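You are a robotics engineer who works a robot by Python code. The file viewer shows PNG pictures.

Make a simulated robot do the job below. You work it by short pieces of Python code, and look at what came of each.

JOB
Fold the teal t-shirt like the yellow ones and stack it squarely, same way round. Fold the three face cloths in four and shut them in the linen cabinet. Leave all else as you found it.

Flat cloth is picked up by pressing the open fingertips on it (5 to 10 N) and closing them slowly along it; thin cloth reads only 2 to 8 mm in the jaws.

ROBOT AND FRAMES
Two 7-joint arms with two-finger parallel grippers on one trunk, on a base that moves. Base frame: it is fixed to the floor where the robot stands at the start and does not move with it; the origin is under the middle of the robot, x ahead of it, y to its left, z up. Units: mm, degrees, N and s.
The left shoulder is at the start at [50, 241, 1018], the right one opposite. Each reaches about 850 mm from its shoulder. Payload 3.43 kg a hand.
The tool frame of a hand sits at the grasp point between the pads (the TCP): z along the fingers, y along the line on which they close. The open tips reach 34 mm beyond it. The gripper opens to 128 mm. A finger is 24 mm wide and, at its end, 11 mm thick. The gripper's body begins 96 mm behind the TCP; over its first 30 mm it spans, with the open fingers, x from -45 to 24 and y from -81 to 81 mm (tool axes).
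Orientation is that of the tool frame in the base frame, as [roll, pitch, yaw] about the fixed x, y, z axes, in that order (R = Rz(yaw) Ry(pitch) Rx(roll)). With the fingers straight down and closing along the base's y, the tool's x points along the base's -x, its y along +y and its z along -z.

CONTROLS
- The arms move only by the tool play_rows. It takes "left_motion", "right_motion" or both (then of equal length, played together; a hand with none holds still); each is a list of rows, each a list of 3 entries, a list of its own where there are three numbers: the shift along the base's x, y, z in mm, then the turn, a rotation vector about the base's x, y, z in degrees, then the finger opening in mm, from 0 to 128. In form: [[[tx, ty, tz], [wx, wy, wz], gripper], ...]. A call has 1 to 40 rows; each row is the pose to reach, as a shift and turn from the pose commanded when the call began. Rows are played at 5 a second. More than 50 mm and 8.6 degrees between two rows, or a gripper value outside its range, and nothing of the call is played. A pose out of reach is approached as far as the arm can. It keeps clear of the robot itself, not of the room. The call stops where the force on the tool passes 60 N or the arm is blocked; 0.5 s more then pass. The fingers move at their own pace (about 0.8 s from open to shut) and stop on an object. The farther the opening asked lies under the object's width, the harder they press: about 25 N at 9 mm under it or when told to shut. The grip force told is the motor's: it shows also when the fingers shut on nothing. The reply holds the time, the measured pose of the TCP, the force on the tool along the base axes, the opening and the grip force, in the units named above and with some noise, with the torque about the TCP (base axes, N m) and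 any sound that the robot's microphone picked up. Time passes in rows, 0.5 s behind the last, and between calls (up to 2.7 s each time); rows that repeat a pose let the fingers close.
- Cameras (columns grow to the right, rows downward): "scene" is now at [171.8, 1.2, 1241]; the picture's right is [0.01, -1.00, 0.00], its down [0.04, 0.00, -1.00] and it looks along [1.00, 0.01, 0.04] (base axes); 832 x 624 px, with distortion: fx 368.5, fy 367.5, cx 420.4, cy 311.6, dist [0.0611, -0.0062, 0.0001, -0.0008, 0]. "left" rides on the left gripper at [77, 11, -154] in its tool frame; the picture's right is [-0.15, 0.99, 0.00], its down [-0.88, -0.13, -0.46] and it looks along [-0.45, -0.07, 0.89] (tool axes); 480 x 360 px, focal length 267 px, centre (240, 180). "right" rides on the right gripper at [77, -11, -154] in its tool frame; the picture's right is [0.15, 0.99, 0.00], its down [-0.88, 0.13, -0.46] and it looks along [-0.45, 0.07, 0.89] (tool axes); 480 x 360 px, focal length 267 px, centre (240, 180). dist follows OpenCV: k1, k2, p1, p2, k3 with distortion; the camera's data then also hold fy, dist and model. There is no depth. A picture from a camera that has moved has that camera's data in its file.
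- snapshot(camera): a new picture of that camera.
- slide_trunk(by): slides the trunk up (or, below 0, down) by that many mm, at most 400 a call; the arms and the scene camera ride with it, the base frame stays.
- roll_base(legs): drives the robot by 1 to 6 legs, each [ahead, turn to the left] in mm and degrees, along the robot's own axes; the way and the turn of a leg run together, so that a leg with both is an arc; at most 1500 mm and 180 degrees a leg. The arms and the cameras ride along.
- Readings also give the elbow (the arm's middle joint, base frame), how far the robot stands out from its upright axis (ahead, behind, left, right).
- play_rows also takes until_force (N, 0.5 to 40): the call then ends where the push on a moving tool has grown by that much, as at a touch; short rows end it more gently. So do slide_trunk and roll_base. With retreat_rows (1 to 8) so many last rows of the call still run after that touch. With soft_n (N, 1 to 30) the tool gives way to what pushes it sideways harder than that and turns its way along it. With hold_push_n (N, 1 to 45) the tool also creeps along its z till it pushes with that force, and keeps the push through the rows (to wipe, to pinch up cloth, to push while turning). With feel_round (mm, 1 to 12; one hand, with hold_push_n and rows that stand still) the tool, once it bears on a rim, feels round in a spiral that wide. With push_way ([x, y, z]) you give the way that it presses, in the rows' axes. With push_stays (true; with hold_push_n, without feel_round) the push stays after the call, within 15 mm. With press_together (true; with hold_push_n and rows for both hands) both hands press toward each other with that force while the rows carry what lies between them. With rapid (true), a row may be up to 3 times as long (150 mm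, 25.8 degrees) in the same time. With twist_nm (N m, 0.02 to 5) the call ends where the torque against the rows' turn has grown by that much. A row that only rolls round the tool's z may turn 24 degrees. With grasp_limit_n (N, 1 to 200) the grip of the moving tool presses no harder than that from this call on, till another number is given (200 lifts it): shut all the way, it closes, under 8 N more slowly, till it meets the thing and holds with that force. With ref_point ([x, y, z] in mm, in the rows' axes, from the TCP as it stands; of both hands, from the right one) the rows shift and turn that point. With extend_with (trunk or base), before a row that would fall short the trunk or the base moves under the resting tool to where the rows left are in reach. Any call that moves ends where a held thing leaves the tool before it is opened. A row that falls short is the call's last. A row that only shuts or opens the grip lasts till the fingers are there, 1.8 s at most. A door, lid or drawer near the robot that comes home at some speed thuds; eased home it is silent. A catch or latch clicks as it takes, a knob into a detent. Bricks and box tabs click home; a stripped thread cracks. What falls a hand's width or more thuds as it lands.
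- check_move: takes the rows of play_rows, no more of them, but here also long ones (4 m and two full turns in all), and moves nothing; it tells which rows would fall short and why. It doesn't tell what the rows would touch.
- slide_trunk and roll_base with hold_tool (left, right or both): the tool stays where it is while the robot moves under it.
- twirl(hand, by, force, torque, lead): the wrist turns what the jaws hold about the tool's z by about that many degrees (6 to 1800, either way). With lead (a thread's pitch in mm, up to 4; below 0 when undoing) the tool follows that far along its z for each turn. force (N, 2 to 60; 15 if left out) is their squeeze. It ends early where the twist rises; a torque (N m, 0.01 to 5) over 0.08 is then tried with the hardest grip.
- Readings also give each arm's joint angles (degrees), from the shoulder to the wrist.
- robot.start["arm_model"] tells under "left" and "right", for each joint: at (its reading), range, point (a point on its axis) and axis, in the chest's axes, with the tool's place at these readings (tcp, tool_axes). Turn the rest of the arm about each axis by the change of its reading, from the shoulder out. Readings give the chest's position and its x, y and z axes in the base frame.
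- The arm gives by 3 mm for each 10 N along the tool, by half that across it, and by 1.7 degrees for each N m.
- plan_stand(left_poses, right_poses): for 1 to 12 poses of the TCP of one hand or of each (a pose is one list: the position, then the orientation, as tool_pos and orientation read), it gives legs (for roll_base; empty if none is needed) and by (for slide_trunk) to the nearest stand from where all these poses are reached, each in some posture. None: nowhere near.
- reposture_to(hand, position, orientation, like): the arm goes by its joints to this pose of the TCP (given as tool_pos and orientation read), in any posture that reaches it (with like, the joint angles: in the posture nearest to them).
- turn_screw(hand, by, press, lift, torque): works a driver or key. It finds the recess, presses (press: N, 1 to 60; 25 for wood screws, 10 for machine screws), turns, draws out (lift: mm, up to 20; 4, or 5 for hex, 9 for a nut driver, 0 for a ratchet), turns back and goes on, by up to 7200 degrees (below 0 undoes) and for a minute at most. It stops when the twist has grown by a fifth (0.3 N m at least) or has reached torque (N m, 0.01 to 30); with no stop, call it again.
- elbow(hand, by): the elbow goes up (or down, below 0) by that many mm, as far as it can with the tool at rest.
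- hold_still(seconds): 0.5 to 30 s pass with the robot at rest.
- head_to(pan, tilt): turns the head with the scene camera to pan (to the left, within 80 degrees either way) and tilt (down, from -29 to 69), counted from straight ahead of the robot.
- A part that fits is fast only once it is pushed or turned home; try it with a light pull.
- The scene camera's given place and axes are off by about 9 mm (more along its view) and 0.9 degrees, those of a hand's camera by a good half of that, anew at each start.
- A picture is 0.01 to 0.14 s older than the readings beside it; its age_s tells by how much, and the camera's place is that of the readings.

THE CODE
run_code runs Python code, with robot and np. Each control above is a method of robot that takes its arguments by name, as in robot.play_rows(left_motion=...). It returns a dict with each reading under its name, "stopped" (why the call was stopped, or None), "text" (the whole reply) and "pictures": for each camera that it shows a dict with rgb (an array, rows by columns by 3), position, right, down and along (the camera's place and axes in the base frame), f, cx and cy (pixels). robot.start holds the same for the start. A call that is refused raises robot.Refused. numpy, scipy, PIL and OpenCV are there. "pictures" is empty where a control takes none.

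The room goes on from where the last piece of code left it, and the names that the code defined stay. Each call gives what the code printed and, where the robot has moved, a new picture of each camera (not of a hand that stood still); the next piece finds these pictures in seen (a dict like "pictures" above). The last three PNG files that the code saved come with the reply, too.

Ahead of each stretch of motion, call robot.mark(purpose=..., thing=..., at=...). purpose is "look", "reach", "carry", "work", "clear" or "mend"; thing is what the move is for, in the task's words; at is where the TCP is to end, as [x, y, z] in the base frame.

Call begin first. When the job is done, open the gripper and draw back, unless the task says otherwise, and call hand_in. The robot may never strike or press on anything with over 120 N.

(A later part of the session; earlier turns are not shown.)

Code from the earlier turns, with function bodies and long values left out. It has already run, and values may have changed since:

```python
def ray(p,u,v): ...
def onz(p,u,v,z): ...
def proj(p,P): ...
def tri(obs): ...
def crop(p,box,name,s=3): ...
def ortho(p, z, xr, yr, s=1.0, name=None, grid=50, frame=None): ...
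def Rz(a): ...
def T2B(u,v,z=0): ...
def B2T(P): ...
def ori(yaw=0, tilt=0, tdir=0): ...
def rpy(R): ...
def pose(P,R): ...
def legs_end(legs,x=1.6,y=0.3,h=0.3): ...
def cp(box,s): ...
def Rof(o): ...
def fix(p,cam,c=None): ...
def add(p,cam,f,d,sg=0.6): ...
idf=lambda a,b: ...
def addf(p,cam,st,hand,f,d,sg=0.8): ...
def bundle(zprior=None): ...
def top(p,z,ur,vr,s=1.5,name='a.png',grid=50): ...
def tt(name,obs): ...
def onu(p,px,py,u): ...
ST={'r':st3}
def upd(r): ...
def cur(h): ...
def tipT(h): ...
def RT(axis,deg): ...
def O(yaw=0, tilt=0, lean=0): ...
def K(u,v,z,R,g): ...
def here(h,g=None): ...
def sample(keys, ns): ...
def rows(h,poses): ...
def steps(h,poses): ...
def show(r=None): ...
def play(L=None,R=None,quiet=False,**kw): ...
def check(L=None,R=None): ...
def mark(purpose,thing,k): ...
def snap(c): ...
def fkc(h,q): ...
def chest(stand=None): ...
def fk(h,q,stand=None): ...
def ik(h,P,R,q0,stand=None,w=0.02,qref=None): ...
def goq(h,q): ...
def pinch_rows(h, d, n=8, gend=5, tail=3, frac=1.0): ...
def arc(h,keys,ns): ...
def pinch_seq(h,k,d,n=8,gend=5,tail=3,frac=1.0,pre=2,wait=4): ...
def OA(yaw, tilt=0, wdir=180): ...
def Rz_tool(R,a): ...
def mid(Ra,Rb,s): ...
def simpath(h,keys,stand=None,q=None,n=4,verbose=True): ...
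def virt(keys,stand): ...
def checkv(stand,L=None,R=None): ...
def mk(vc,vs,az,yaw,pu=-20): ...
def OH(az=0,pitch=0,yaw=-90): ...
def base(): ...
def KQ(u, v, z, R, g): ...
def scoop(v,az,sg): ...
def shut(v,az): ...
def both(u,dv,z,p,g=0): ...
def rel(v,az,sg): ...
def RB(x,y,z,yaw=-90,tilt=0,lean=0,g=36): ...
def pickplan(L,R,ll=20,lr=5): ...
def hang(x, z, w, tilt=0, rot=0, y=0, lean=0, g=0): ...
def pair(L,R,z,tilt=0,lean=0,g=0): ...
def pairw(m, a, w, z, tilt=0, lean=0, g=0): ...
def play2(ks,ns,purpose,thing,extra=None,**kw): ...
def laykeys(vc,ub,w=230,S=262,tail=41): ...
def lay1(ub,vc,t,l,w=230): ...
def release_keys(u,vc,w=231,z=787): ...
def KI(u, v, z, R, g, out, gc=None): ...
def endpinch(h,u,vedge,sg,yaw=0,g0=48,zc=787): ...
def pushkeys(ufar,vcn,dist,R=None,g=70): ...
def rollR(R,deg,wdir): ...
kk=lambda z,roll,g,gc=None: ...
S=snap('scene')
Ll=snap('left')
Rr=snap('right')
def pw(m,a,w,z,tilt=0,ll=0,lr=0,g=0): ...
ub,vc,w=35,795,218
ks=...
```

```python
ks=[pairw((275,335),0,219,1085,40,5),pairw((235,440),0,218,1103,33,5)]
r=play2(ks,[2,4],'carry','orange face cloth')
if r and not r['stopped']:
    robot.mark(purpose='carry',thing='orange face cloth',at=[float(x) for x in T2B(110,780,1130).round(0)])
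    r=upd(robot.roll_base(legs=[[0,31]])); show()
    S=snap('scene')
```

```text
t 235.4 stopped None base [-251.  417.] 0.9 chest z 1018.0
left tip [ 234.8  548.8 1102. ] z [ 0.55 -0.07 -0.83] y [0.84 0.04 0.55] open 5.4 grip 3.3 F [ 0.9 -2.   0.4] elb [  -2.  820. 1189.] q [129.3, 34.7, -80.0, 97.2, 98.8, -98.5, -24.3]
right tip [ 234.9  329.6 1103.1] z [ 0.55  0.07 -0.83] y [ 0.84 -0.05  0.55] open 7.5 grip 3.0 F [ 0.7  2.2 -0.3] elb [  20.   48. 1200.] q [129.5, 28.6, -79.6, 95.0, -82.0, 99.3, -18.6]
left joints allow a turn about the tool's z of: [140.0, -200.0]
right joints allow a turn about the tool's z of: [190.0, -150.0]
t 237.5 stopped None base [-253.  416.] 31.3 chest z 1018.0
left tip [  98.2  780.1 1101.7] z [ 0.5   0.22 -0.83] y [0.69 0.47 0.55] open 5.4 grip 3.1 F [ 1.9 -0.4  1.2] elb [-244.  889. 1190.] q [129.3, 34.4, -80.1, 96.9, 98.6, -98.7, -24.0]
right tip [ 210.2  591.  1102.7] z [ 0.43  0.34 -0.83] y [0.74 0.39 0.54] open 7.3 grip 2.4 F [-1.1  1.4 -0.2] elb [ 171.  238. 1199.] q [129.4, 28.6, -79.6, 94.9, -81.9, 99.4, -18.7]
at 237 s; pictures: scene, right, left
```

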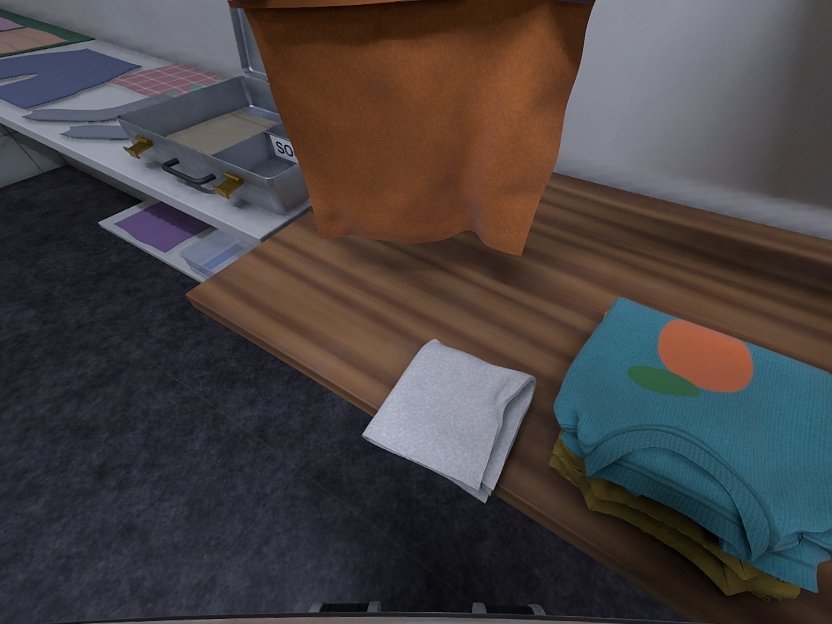

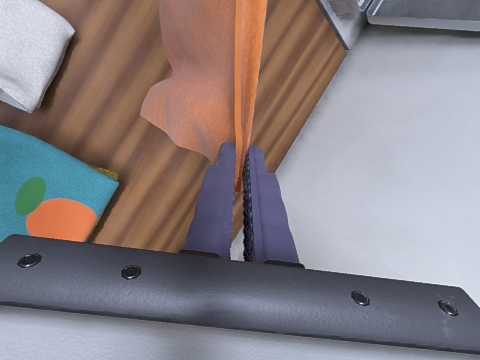

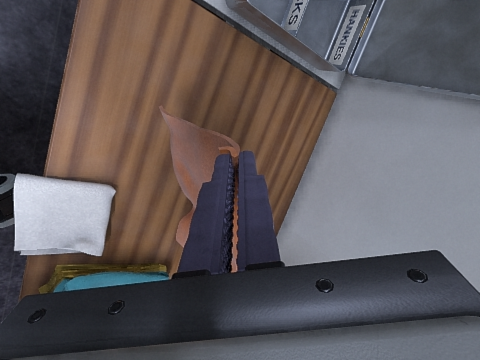

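```python
ub,vc,w=42,795,218
ks=lay1(ub,vc,0,4,w)
r=play2(ks[:2],[5,5],'work','orange face cloth',extra=ks[2:])
S=snap('scene'); Ll=snap('left'); Rr=snap('right')
```

```text
t 242.1 stopped None base [-253.  416.] 31.3 chest z 1018.6
left tip [  33.7  903.8 1020. ] z [ 0.   -0.07 -1.  ] y [ 1. -0.  0.] open 3.4 grip 25.0 F [-0.6  0.6  0.5] elb [-244.  900. 1175.] q [127.7, 36.0, -103.3, 66.0, 118.3, -110.7, -89.5]
right tip [  33.9  685.9 1020.9] z [ 0.    0.07 -1.  ] y [ 1. -0.  0.] open 7.3 grip 2.7 F [-0.1 -0.2  0.5] elb [ 111.  387. 1211.] q [128.3, -1.3, -87.6, 70.4, -55.1, 99.2, 18.5]
left joints allow a turn about the tool's z of: [80.0, -270.0]
right joints allow a turn about the tool's z of: [180.0, -190.0]
at 242 s; pictures: scene, right, left
```

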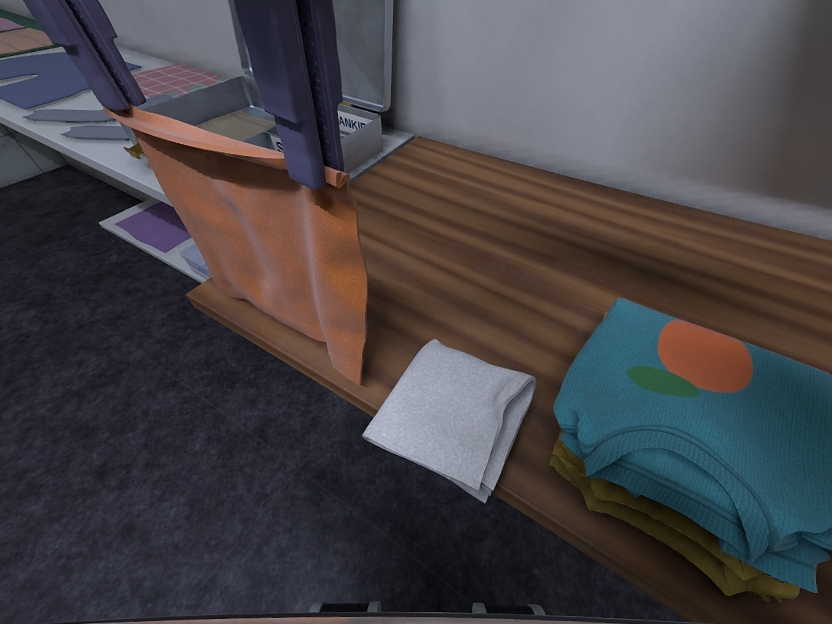

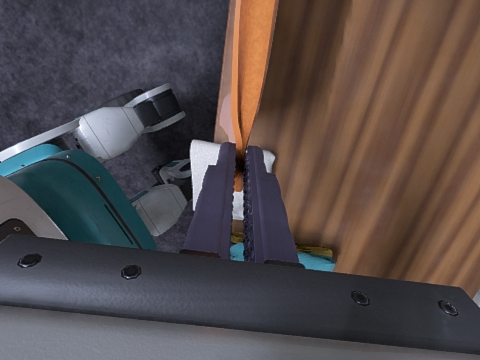

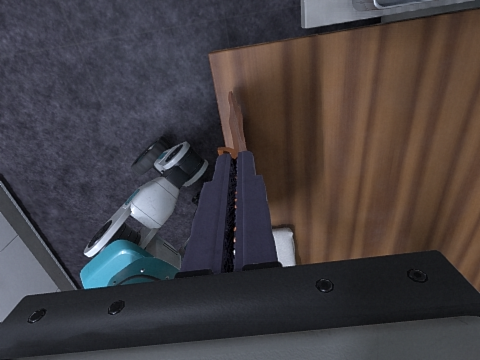

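```python
print(B2T(onz(S,361,384,795)).round(0),B2T(onz(S,214,279,795)).round(0),B2T(onz(Ll,231,91,795)).round(0))
r=play2(ks[2:],[2,4,5],'work','orange face cloth')
S=snap('scene'); Ll=snap('left'); Rr=snap('right')
top(S,782.5,(-40,300),(600,980),s=2.5,name='/tmp/a.png',grid=20)
```

```text
[  9. 664. 795.] [ 33. 936. 795.] [ 28. 912. 795.]
t 247.6 stopped None base [-253.  416.] 31.4 chest z 1018.4
left tip [212.  904.2 867.6] z [ 0.08 -0.05 -1.  ] y [1.   0.01 0.08] open 3.4 grip 25.3 F [-1.3  2.1 -0.4] elb [ -93.  828. 1090.] q [104.3, 8.5, -103.1, 26.7, 110.3, -93.9, -103.5]
right tip [212.  685.5 867.5] z [ 0.09  0.05 -1.  ] y [1.   0.   0.09] open 7.3 grip 2.4 F [-1.2  0.7  0.9] elb [ 177.  372. 1126.] q [111.0, 7.4, -100.8, 68.7, -72.7, 87.8, 1.0]
left joints allow a turn about the tool's z of: [70.0, -280.0]
right joints allow a turn about the tool's z of: [190.0, -170.0]
at 248 s; pictures: scene, right, left, a.png
```

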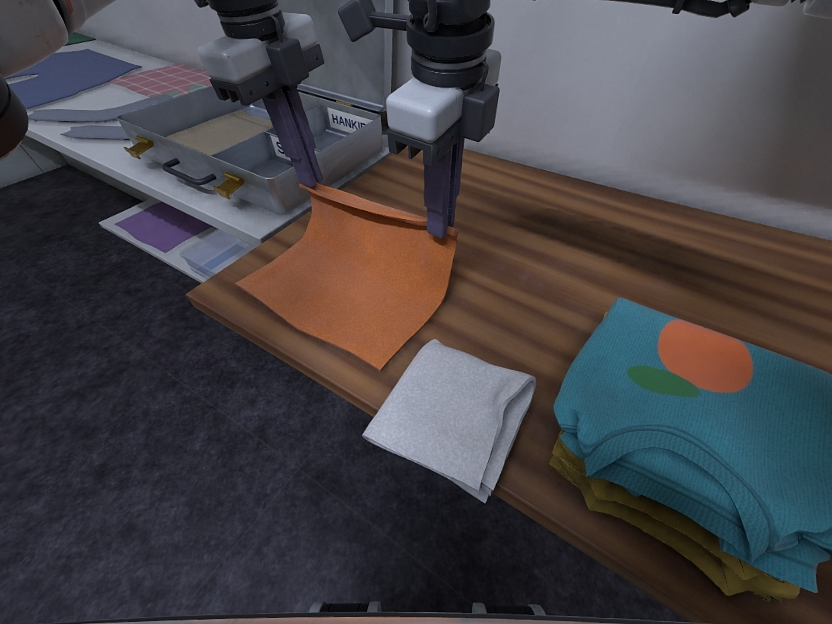

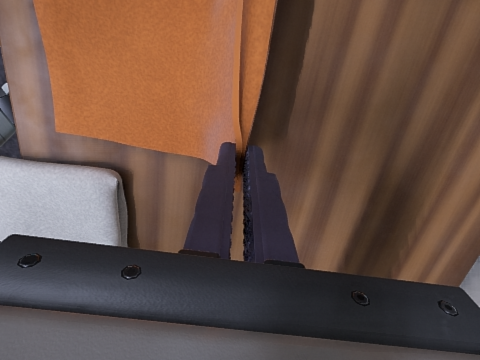

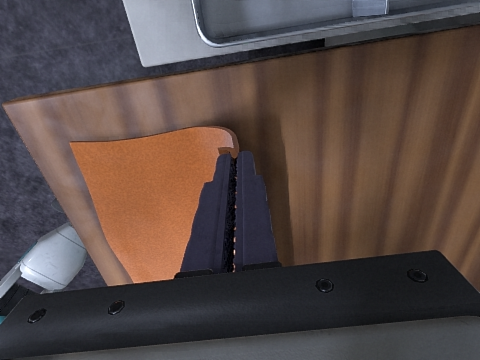

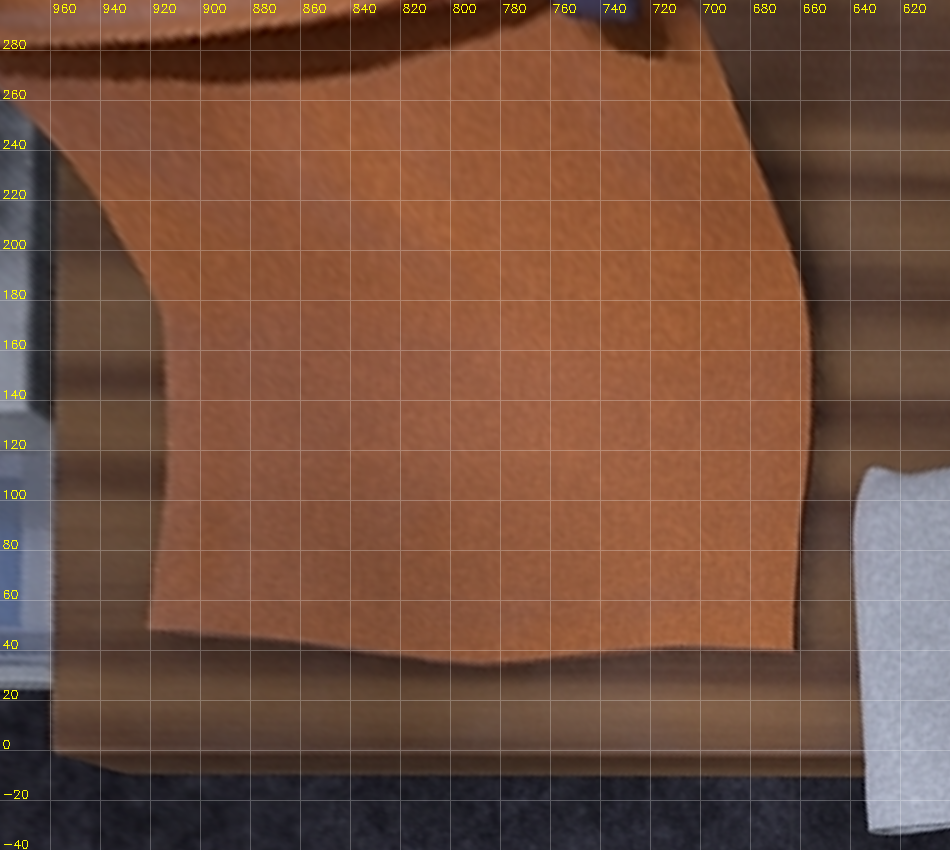

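```python
ub=43
ks=[pairw((ub+120,vc),0,219,868,3,3),pairw((ub+62,vc),-1,219,838,0,2),pairw((ub+27,vc),-1.5,219,796)]
r=play2(ks,[3,3,3],'work','orange face cloth')
S=snap('scene'); Ll=snap('left'); Rr=snap('right')
top(S,784,(-40,260),(600,980),s=2.5,name='/tmp/a.png',grid=20)
top(Ll,784,(-20,220),(780,980),s=4,name='/tmp/b.png',grid=20)
top(Rr,784,(-20,220),(620,820),s=4,name='/tmp/c.png',grid=20)
```

```text
t 249.9 stopped None base [-253.  416.] 31.3 chest z 1017.8
left tip [ 72.7 904.1 796.8] z [ 0.   -0.01 -1.  ] y [ 1.   -0.02  0.  ] open 3.4 grip 25.3 F [ 1.  -0.6 -0.2] elb [-227.  928. 1094.] q [109.2, 39.4, -111.0, 82.7, 106.1, -83.5, -83.4]
right tip [ 66.8 685.1 796.2] z [ 0. -0. -1.] y [ 1.   -0.03  0.  ] open 7.3 grip 3.3 F [ 1.6 -0.   2.1] elb [ 164.  403. 1110.] q [108.1, 1.1, -102.1, 85.6, -70.8, 80.2, 24.5]
left joints allow a turn about the tool's z of: [90.0, -260.0]
right joints allow a turn about the tool's z of: [160.0, -200.0]
at 250 s; pictures: scene, right, left, a.png, b.png, c.png
```

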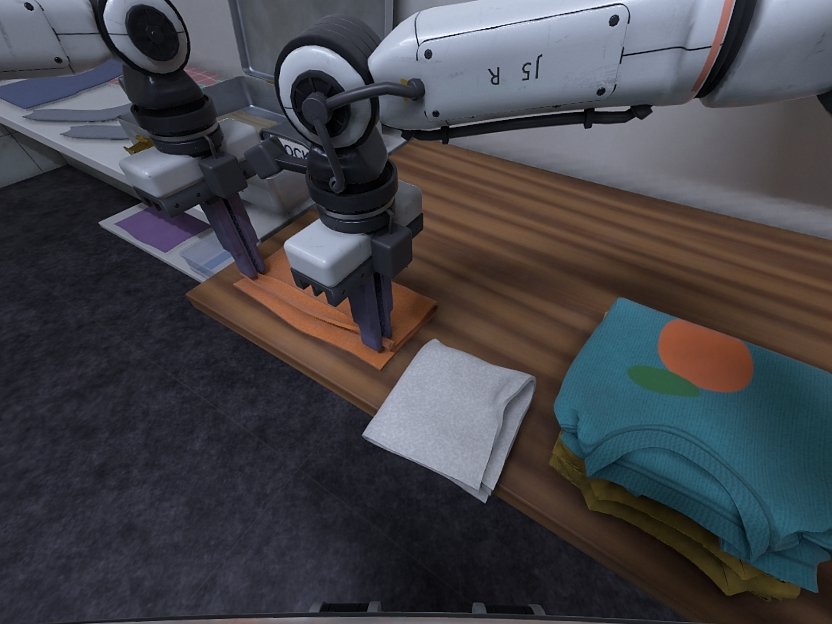

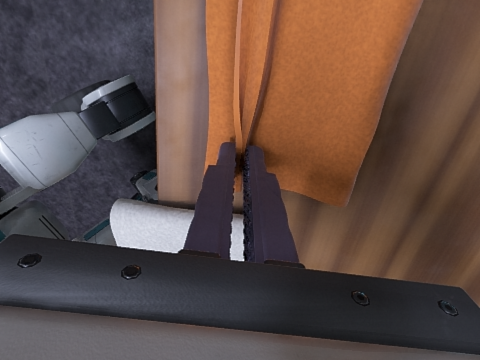

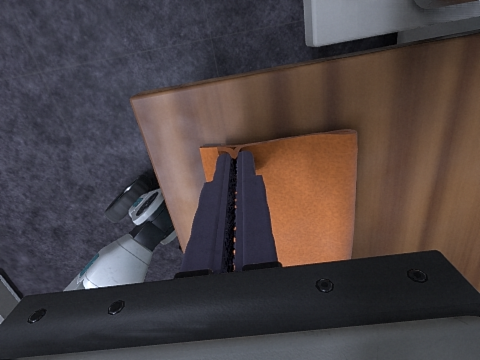

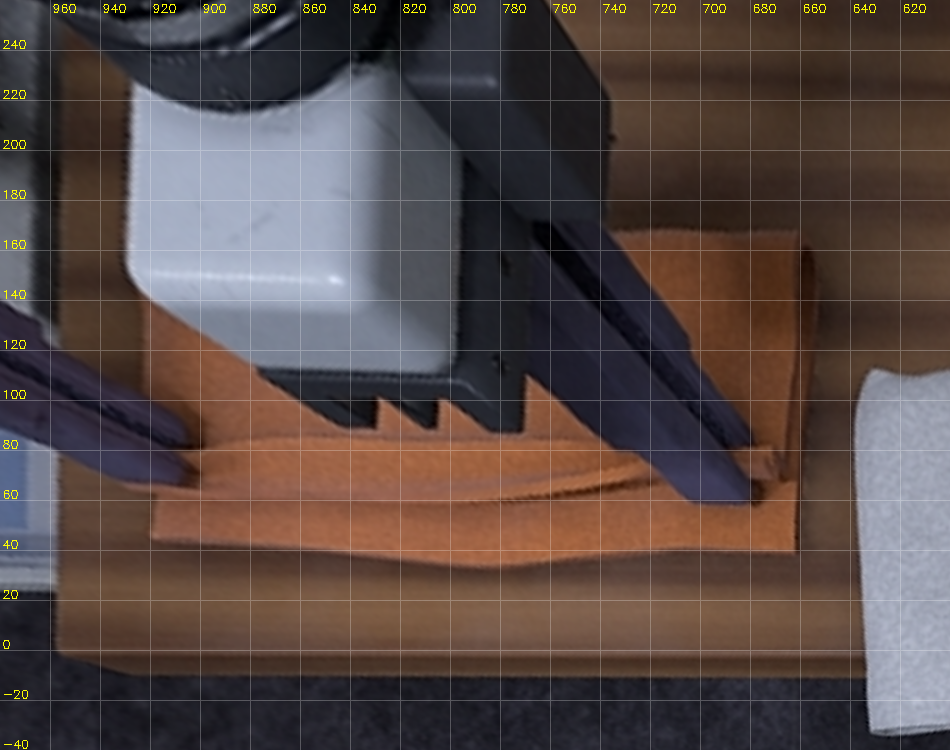

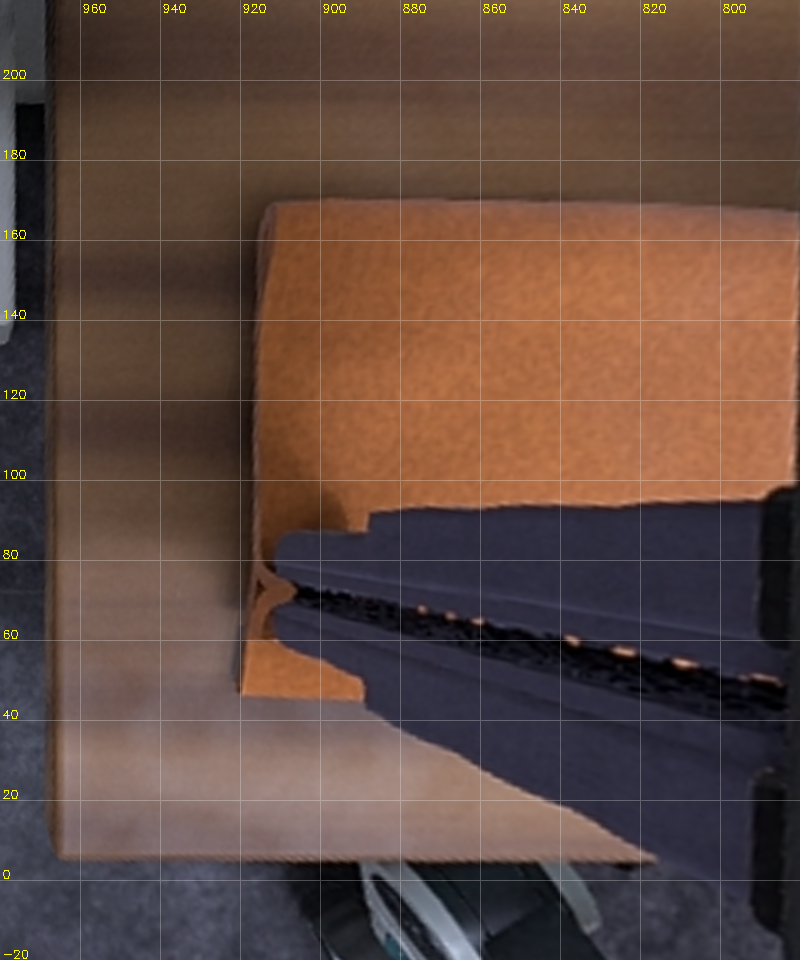

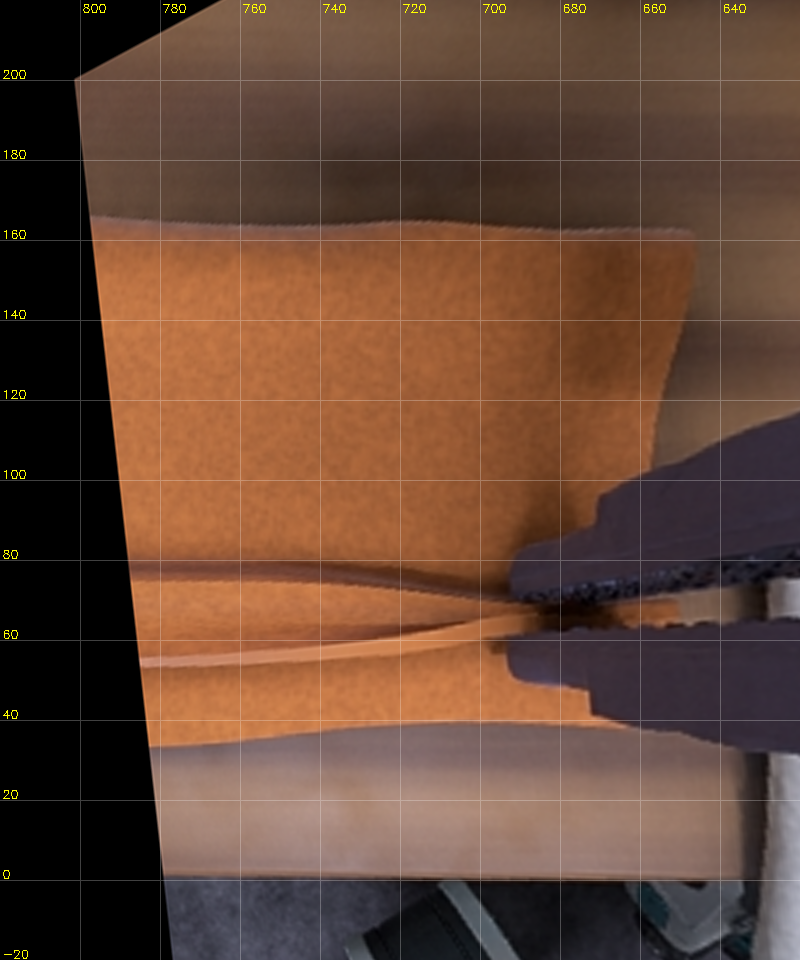

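```python
u0=ub+27
rk=[pairw((u0,vc),-1.5,219,790),pairw((u0-4,vc),-1.5,219,790,g=14),pairw((u0-9,vc),-1.5,219,790,g=24),pairw((u0-16,vc),-1.5,219,790,g=38),pairw((u0-19,vc),-1.5,219,815,g=42)]
L1=[k[0] for k in rk]; R1=[k[1] for k in rk]
L2=sample([L1[-1],K(62,906,850,O(-70,0,2),46),K(104,900,850,O(0,0,8),48)],[3,9])
R2=sample([R1[-1],K(60,670,880,O(-90,0,-2),40),K(130,520,950,O(-75,5,-5),40),K(190,410,955,O(-60,10,-5),40)],[3,5,4])
c=check(L=L1+L2,R=R1+R2); print(steps('left',L1+L2),steps('right',R1+R2))
if 'short' not in c['text']:
    mark('clear','orange face cloth',L2[-1]); play(L=L1+L2,R=R1+R2)
    S=snap('scene'); Ll=snap('left')
    top(S,786,(-40,260),(600,980),s=2.5,name='/tmp/a.png',grid=20)
    top(Ll,786,(-20,220),(780,980),s=4,name='/tmp/b.png',grid=20)
```

```text
every row is in reach
(np.float64(25.179356624028344), np.float64(7.802663252817945)) (np.float64(42.24217745747804), np.float64(3.9517166296756137))
t 253.7 stopped None base [-253.  416.] 31.4 chest z 1018.0
left tip [104.  899.9 849.4] z [-0.01 -0.14 -0.99] y [ 0.    0.99 -0.14] open 47.5 grip 0.1 F [-0.8  0.4 -0.2] elb [-193.  904. 1120.] q [113.4, 30.9, -115.0, 64.4, 121.4, -88.8, -3.4]
right tip [190.6 410.1 955.4] z [ 0.17  0.09 -0.98] y [0.85 0.49 0.19] open 39.4 grip 0.0 F [ 0.1  0.5 -0.9] elb [ 180.  104. 1121.] q [123.6, 57.4, -86.2, 120.4, -67.9, 103.6, -22.1]
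left joints allow a turn about the tool's z of: [170.0, -180.0]
right joints allow a turn about the tool's z of: [200.0, -150.0]
at 254 s; pictures: scene, right, left, a.png, b.png
```

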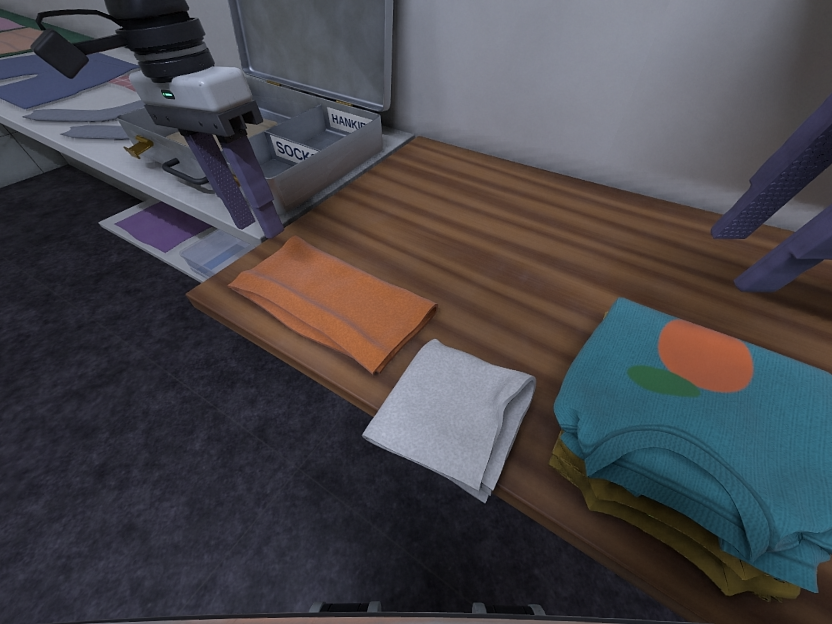

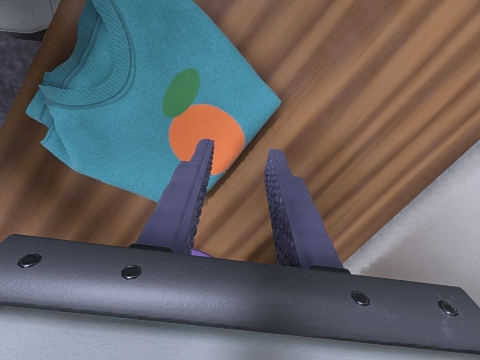

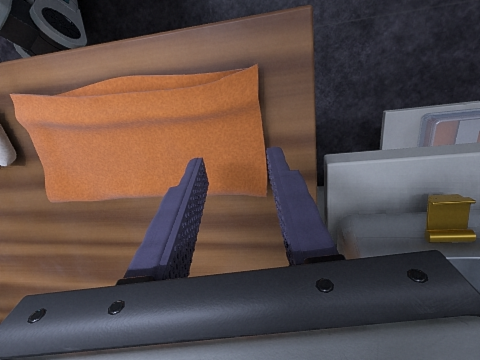

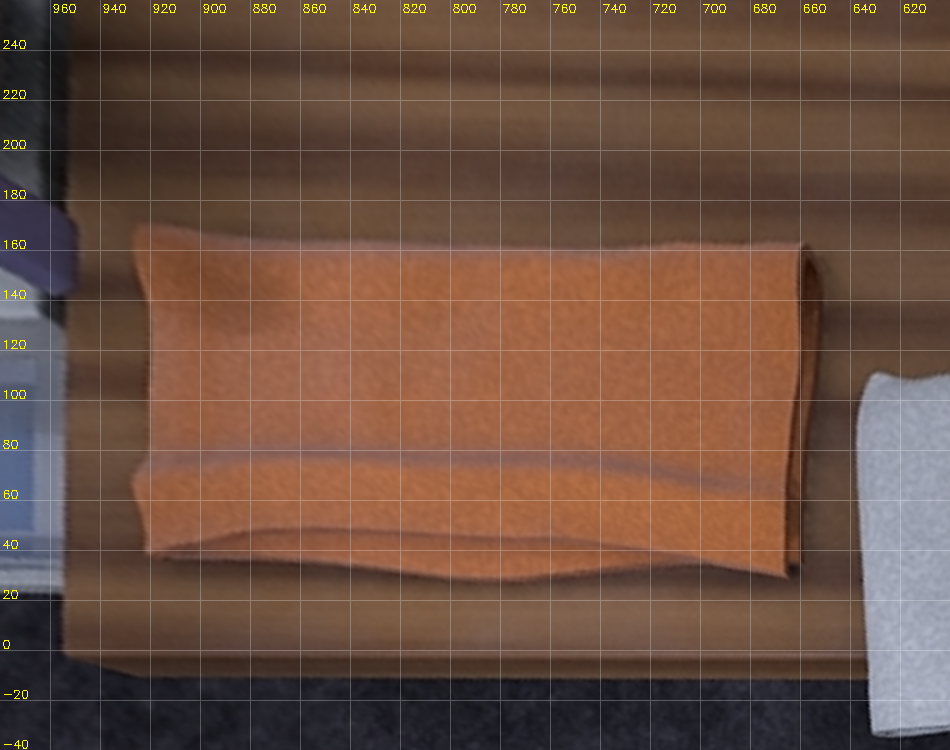

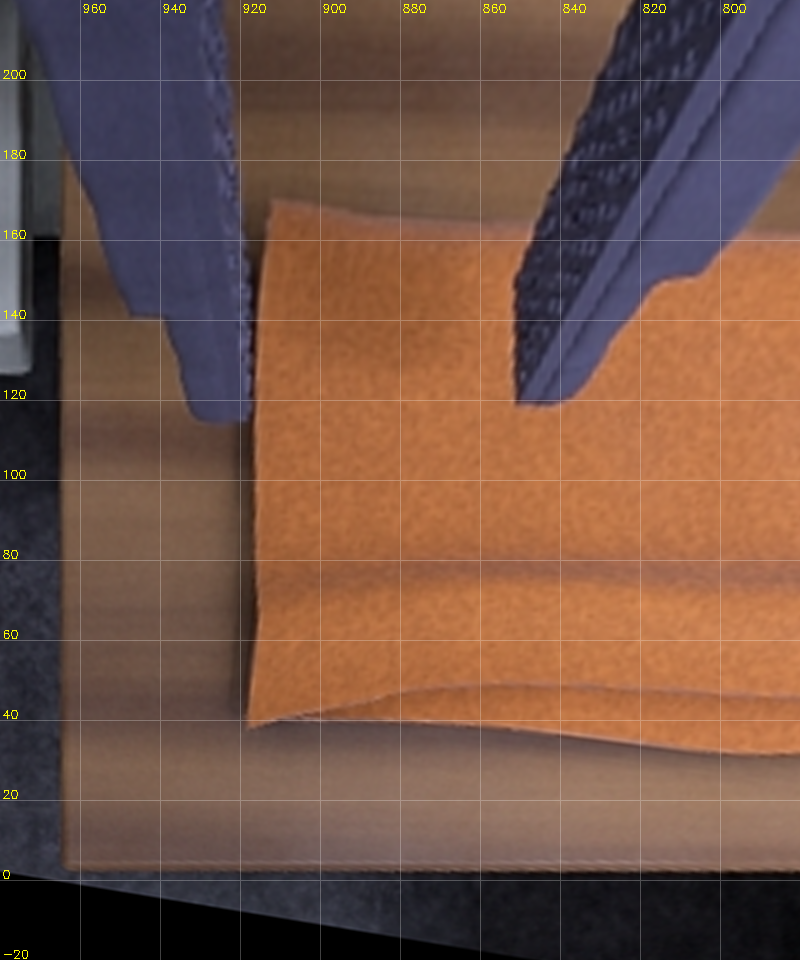

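```python
seq=endpinch('left',101,917,1)
c=check(L=seq); print(steps('left',seq))
if 'short' not in c['text']:
    mark('reach','orange face cloth',seq[-1]); play(L=seq[:4],quiet=True); play(L=seq[5:],hold_push_n=5,push_way=[0,0,-1])
    S=snap('scene'); Ll=snap('left'); crop(Ll,(120,60,360,240),'/tmp/a.png',4); crop(S,(200,200,460,400),'/tmp/b.png',4)
```

```text
every row is in reach
(np.float64(34.28386684398999), np.float64(1.500000000000002))
t 257.8 stopped None base [-253.  416.] 31.4 chest z 1018.2
left tip [102.  879.7 783.9] z [ 0.01 -0.25 -0.97] y [ 0.    0.97 -0.25] open 9.0 grip 24.2 F [0.3 3.4 5.1] elb [-196.  916. 1086.] q [106.3, 33.6, -114.9, 67.7, 123.0, -81.5, -4.2]
right tip [190.3 410.2 955.5] z [ 0.17  0.09 -0.98] y [0.85 0.49 0.19] open 39.4 grip 0.0 F [ 0.6 -1.  -1. ] elb [ 180.  105. 1122.] q [123.6, 57.1, -86.3, 120.4, -68.0, 103.8, -21.9]
left joints allow a turn about the tool's z of: [170.0, -180.0]
at 258 s; pictures: scene, left, a.png, b.png
```

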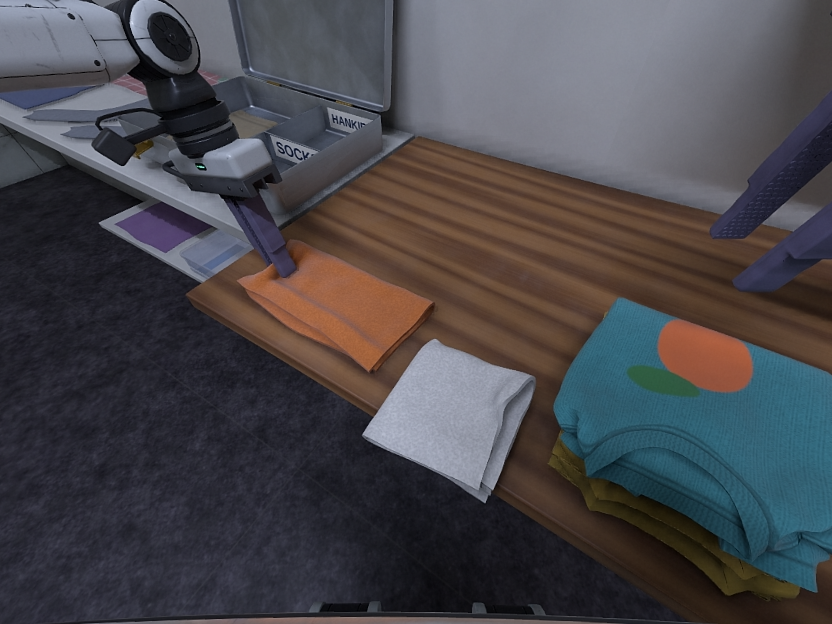

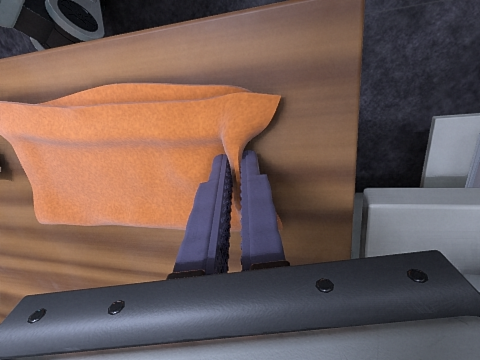

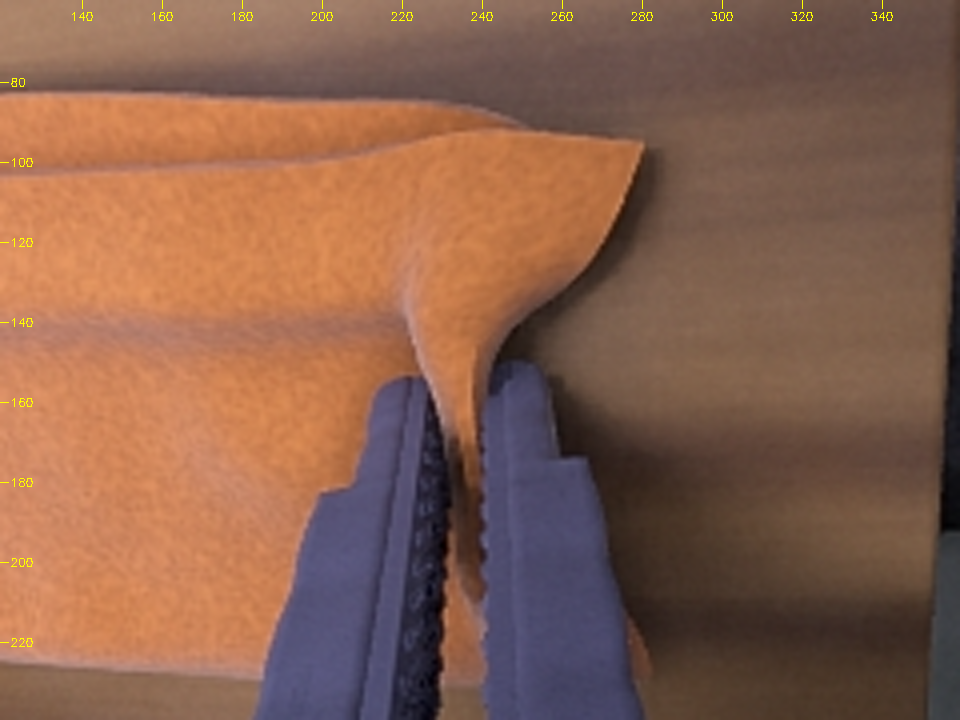

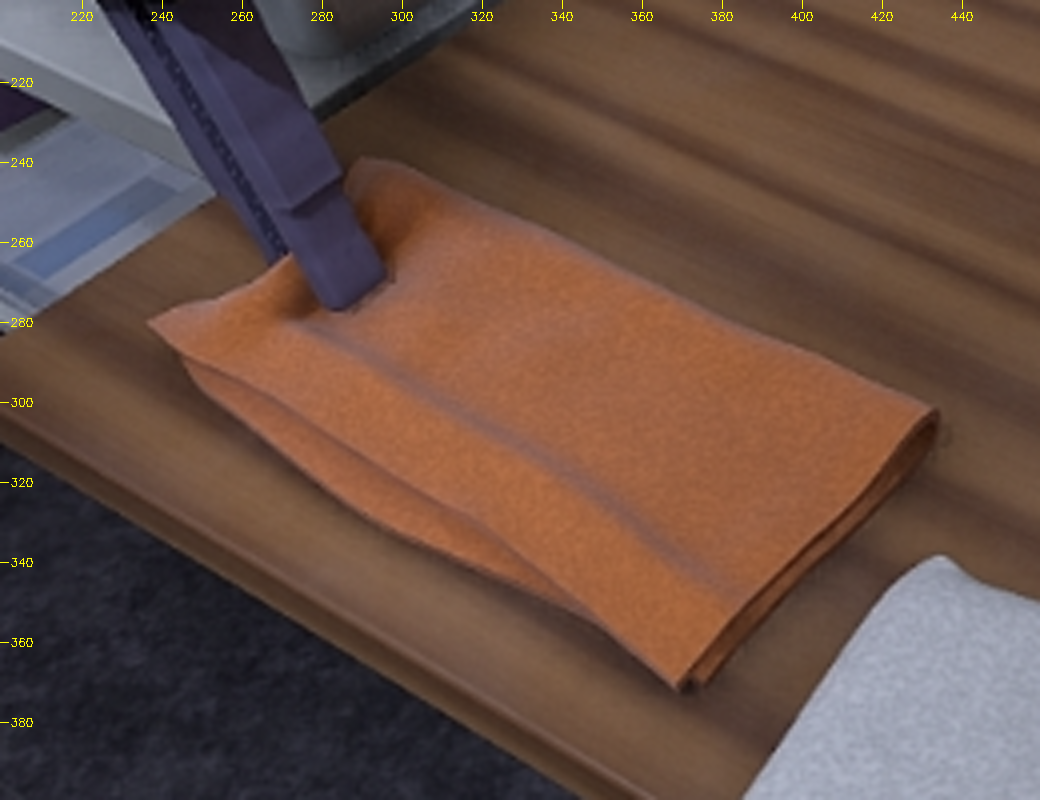

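```python
uu=101
keys=[K(uu,v_,z_,O(0,0,l_),0) for v_,z_,l_ in ((868,825,8),(828,857,0),(775,864,-10),(723,839,-20),(698,807,-25))]
seq=arc('left',keys,[2,2,2,2,2])
c=check(L=seq); print(steps('left',seq))
if 'short' not in c['text']:
    mark('work','orange face cloth',seq[-1]); play(L=seq)
    S=snap('scene'); Ll=snap('left'); top(Ll,790,(-20,220),(620,860),s=4,name='/tmp/a.png',grid=20); crop(S,(260,220,480,400),'/tmp/b.png',4)
```

```text
every row is in reach
(np.float64(32.68860526495987), np.float64(5.000000000000002))
t 260.4 stopped None base [-253.  416.] 31.4 chest z 1017.5
left tip [100.4 697.5 804.2] z [ 0.    0.42 -0.91] y [0.   0.91 0.42] open 7.5 grip 20.6 F [0.3 1.9 2.6] elb [ -99.  765. 1181.] q [123.7, -1.1, -120.1, 95.1, 108.3, -80.7, 51.6]
right tip [190.6 410.4 955.4] z [ 0.17  0.09 -0.98] y [0.85 0.49 0.19] open 39.4 grip 0.1 F [ 0.3 -0.5 -1.2] elb [ 180.  105. 1121.] q [123.7, 57.0, -86.3, 120.3, -67.9, 103.8, -21.9]
left joints allow a turn about the tool's z of: [220.0, -130.0]
at 260 s; pictures: scene, left, a.png, b.png
```

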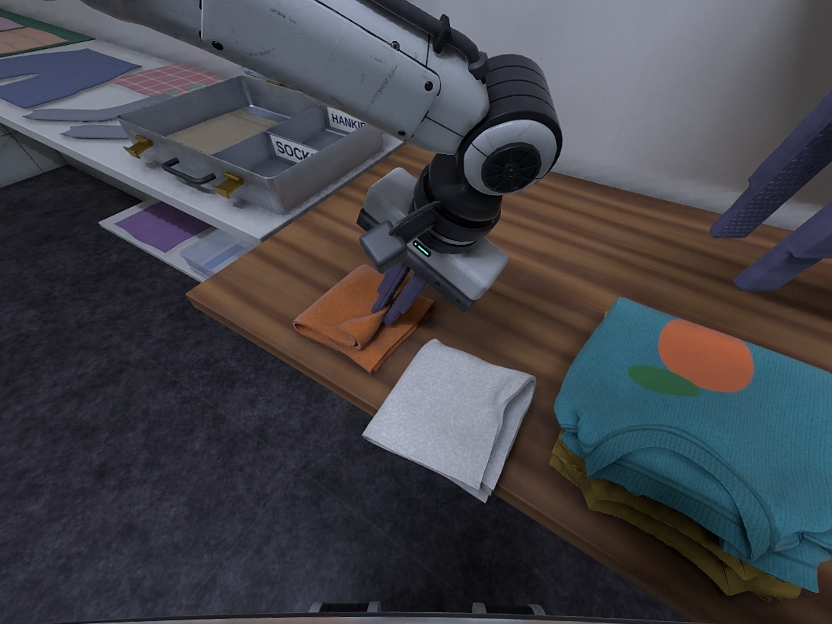

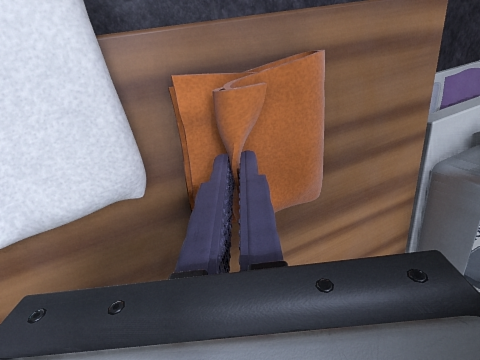

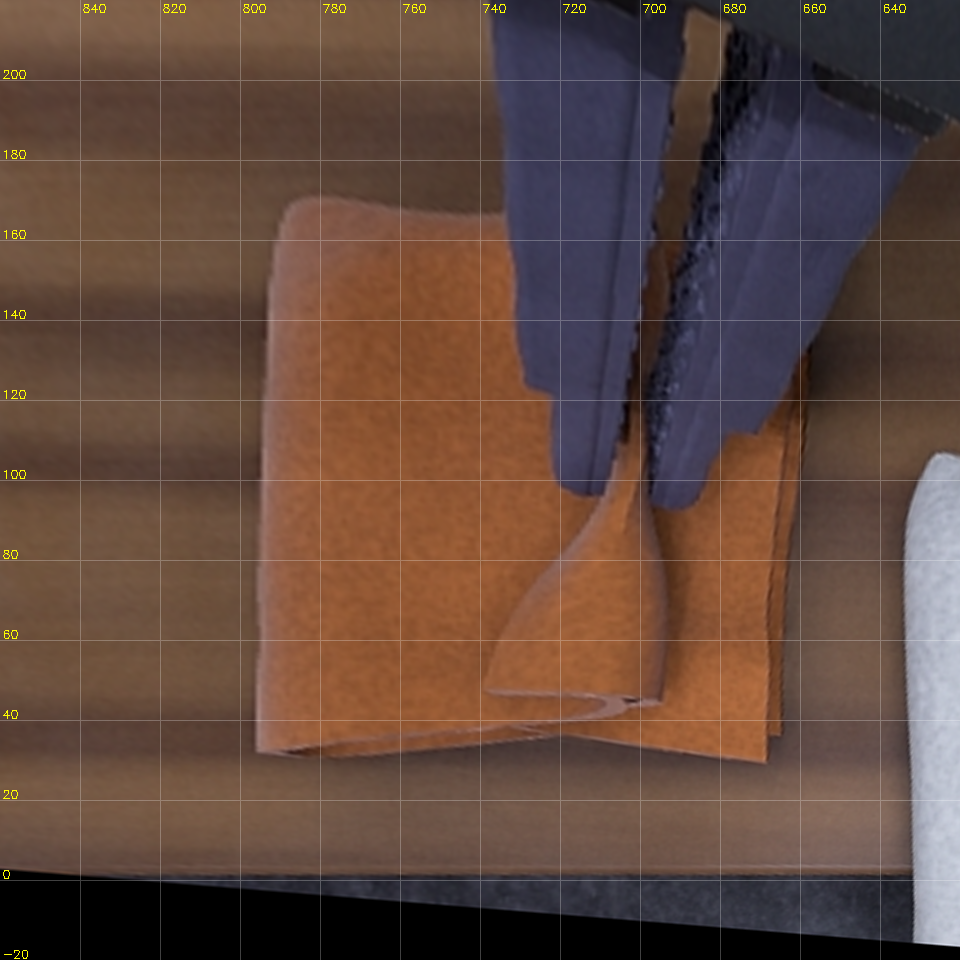

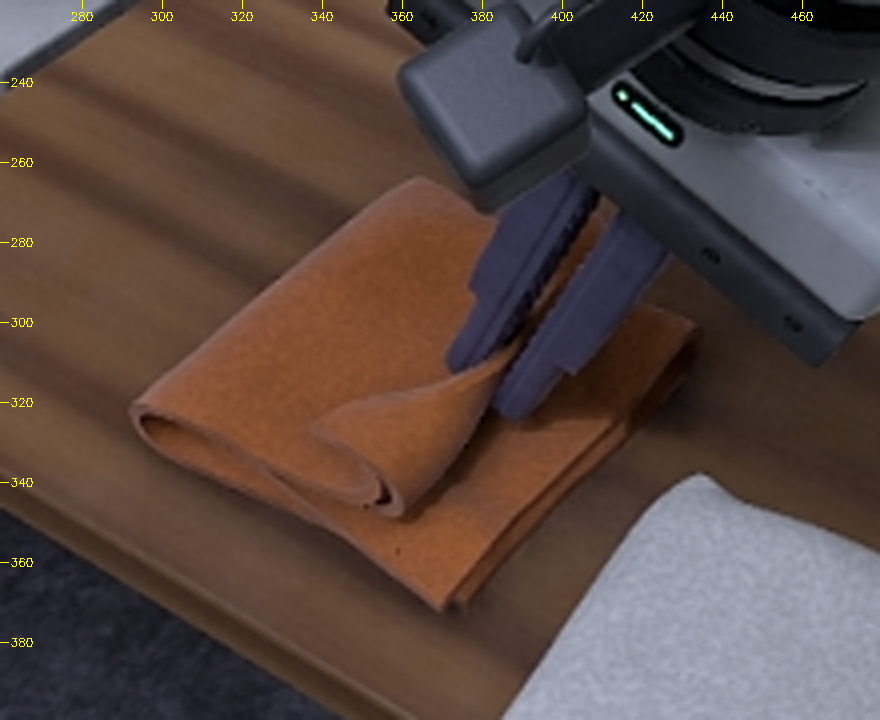

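```python
rel=[K(uu,v_,z_,O(0,0,l_),g_) for v_,z_,l_,g_ in ((691,807,-25,0),(688,807,-24,12),(684,807,-22,20),(676,807,-18,20),(668,808,-14,18),(660,811,-10,16),(652,818,-7,16),(649,840,-4,24))]
seq=rel+sample([rel[-1],K(130,675,865,O(0,0,0),50),K(190,727,860,O(0,0,0),70)],[2,3])
c=check(L=seq); print(steps('left',seq))
if 'short' not in c['text']:
    mark('work','orange face cloth',seq[-1]); play(L=seq)
    S=snap('scene'); Ll=snap('left'); top(Ll,792,(-20,220),(620,860),s=4,name='/tmp/a.png',grid=20); crop(S,(260,220,480,400),'/tmp/b.png',4)
```

```text
every row is in reach
(np.float64(29.487957137211122), np.float64(4.000000000000002))
t 263.5 stopped None base [-253.  416.] 31.3 chest z 1017.5
left tip [190.1 727.3 860. ] z [-0. -0. -1.] y [ 0.  1. -0.] open 69.8 grip 0.1 F [-1.1  0.4 -0.5] elb [ -99.  810. 1136.] q [113.7, 6.0, -110.1, 61.7, 119.2, -87.1, 18.8]
right tip [190.5 410.4 955.6] z [ 0.17  0.09 -0.98] y [0.85 0.49 0.19] open 39.4 grip 0.1 F [ 0.6 -0.7 -0.8] elb [ 180.  105. 1121.] q [123.7, 57.0, -86.3, 120.3, -67.9, 103.8, -21.9]
left joints allow a turn about the tool's z of: [190.0, -170.0]
at 264 s; pictures: scene, left, a.png, b.png
```

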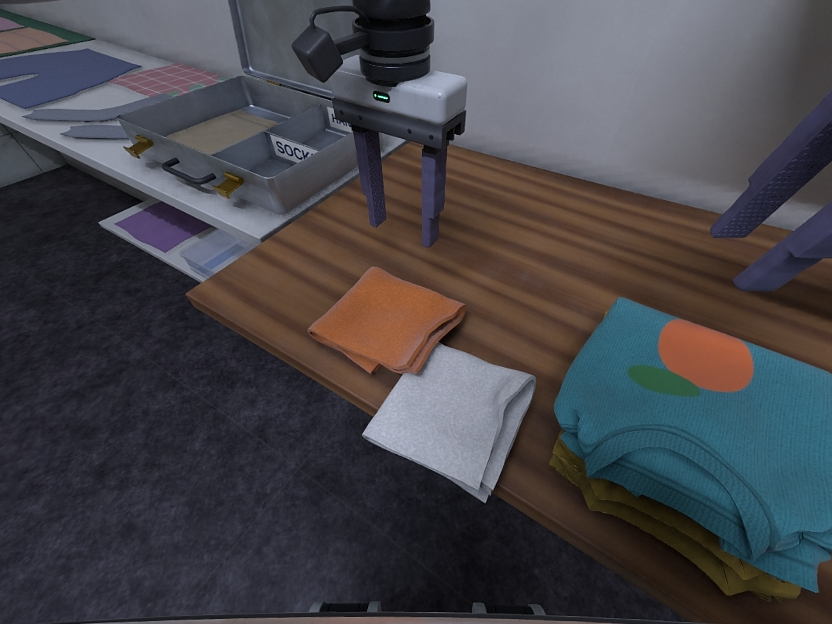

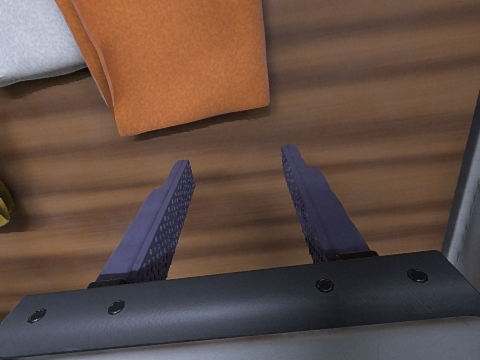

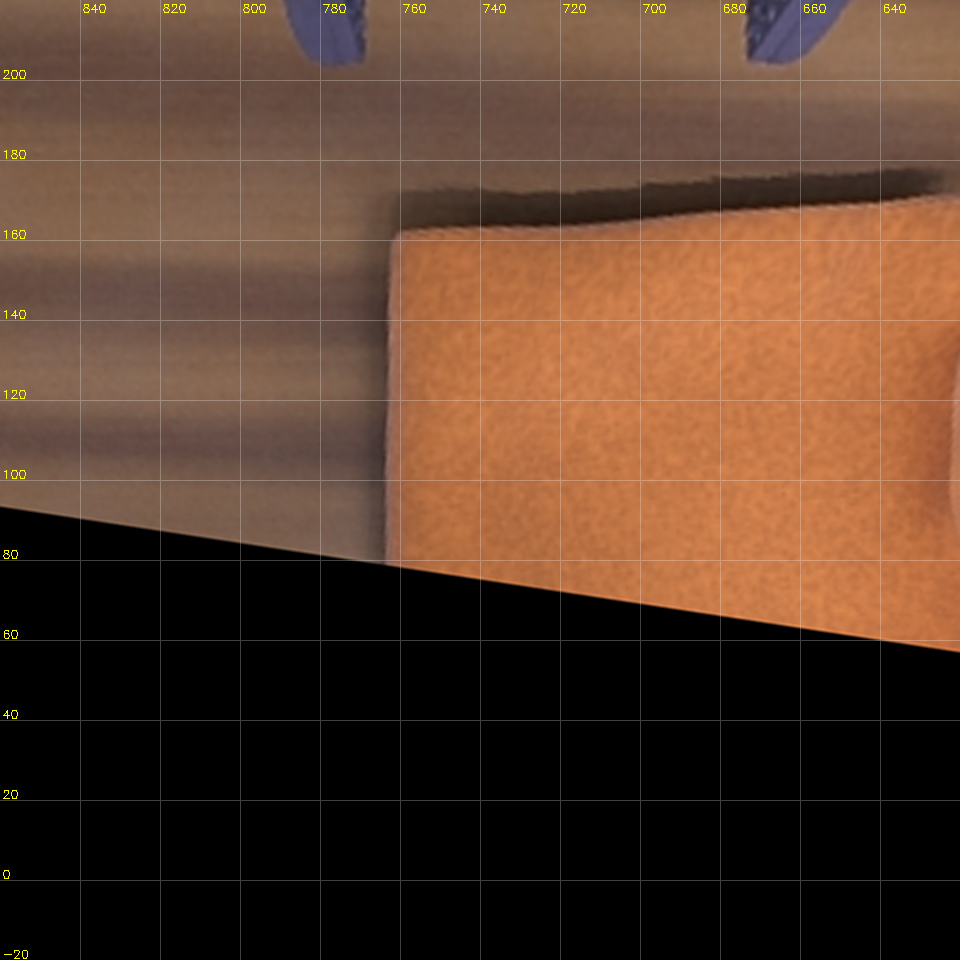

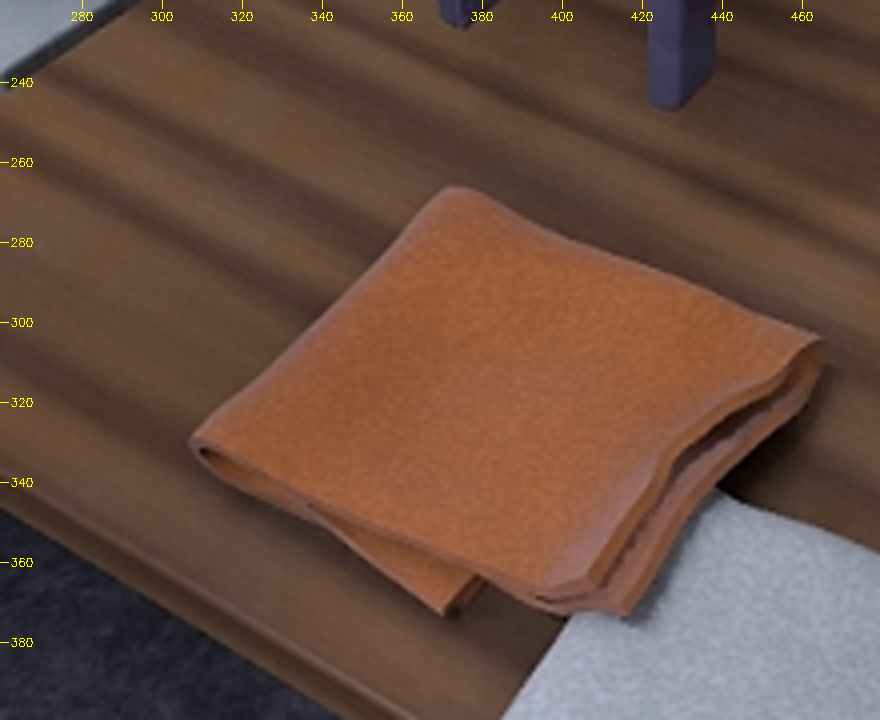

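```python
tt('far right top',[(S,464.5,304.5),(Ll,120,135)]); tt('far left',[(S,373,266.5),(Ll,269,105)])
crop(Ll,(0,0,300,170),'/tmp/a.png',3.4); crop(S,(350,280,480,390),'/tmp/b.png',8)
top(S,800,(-40,220),(560,840),s=3.5,name='/tmp/c.png',grid=20)
print(B2T(Ll['position']),B2T(S['position']))
```

```text
far right top [166.  619.  803.6] [0.9, 0.9]
far left [159.9 760.5 804.9] [0.3, 0.3]
[ 108.034  743.037 1048.5  ] [-130.395  497.907 1150.622]
at 264 s; pictures: a.png, b.png, c.png
```

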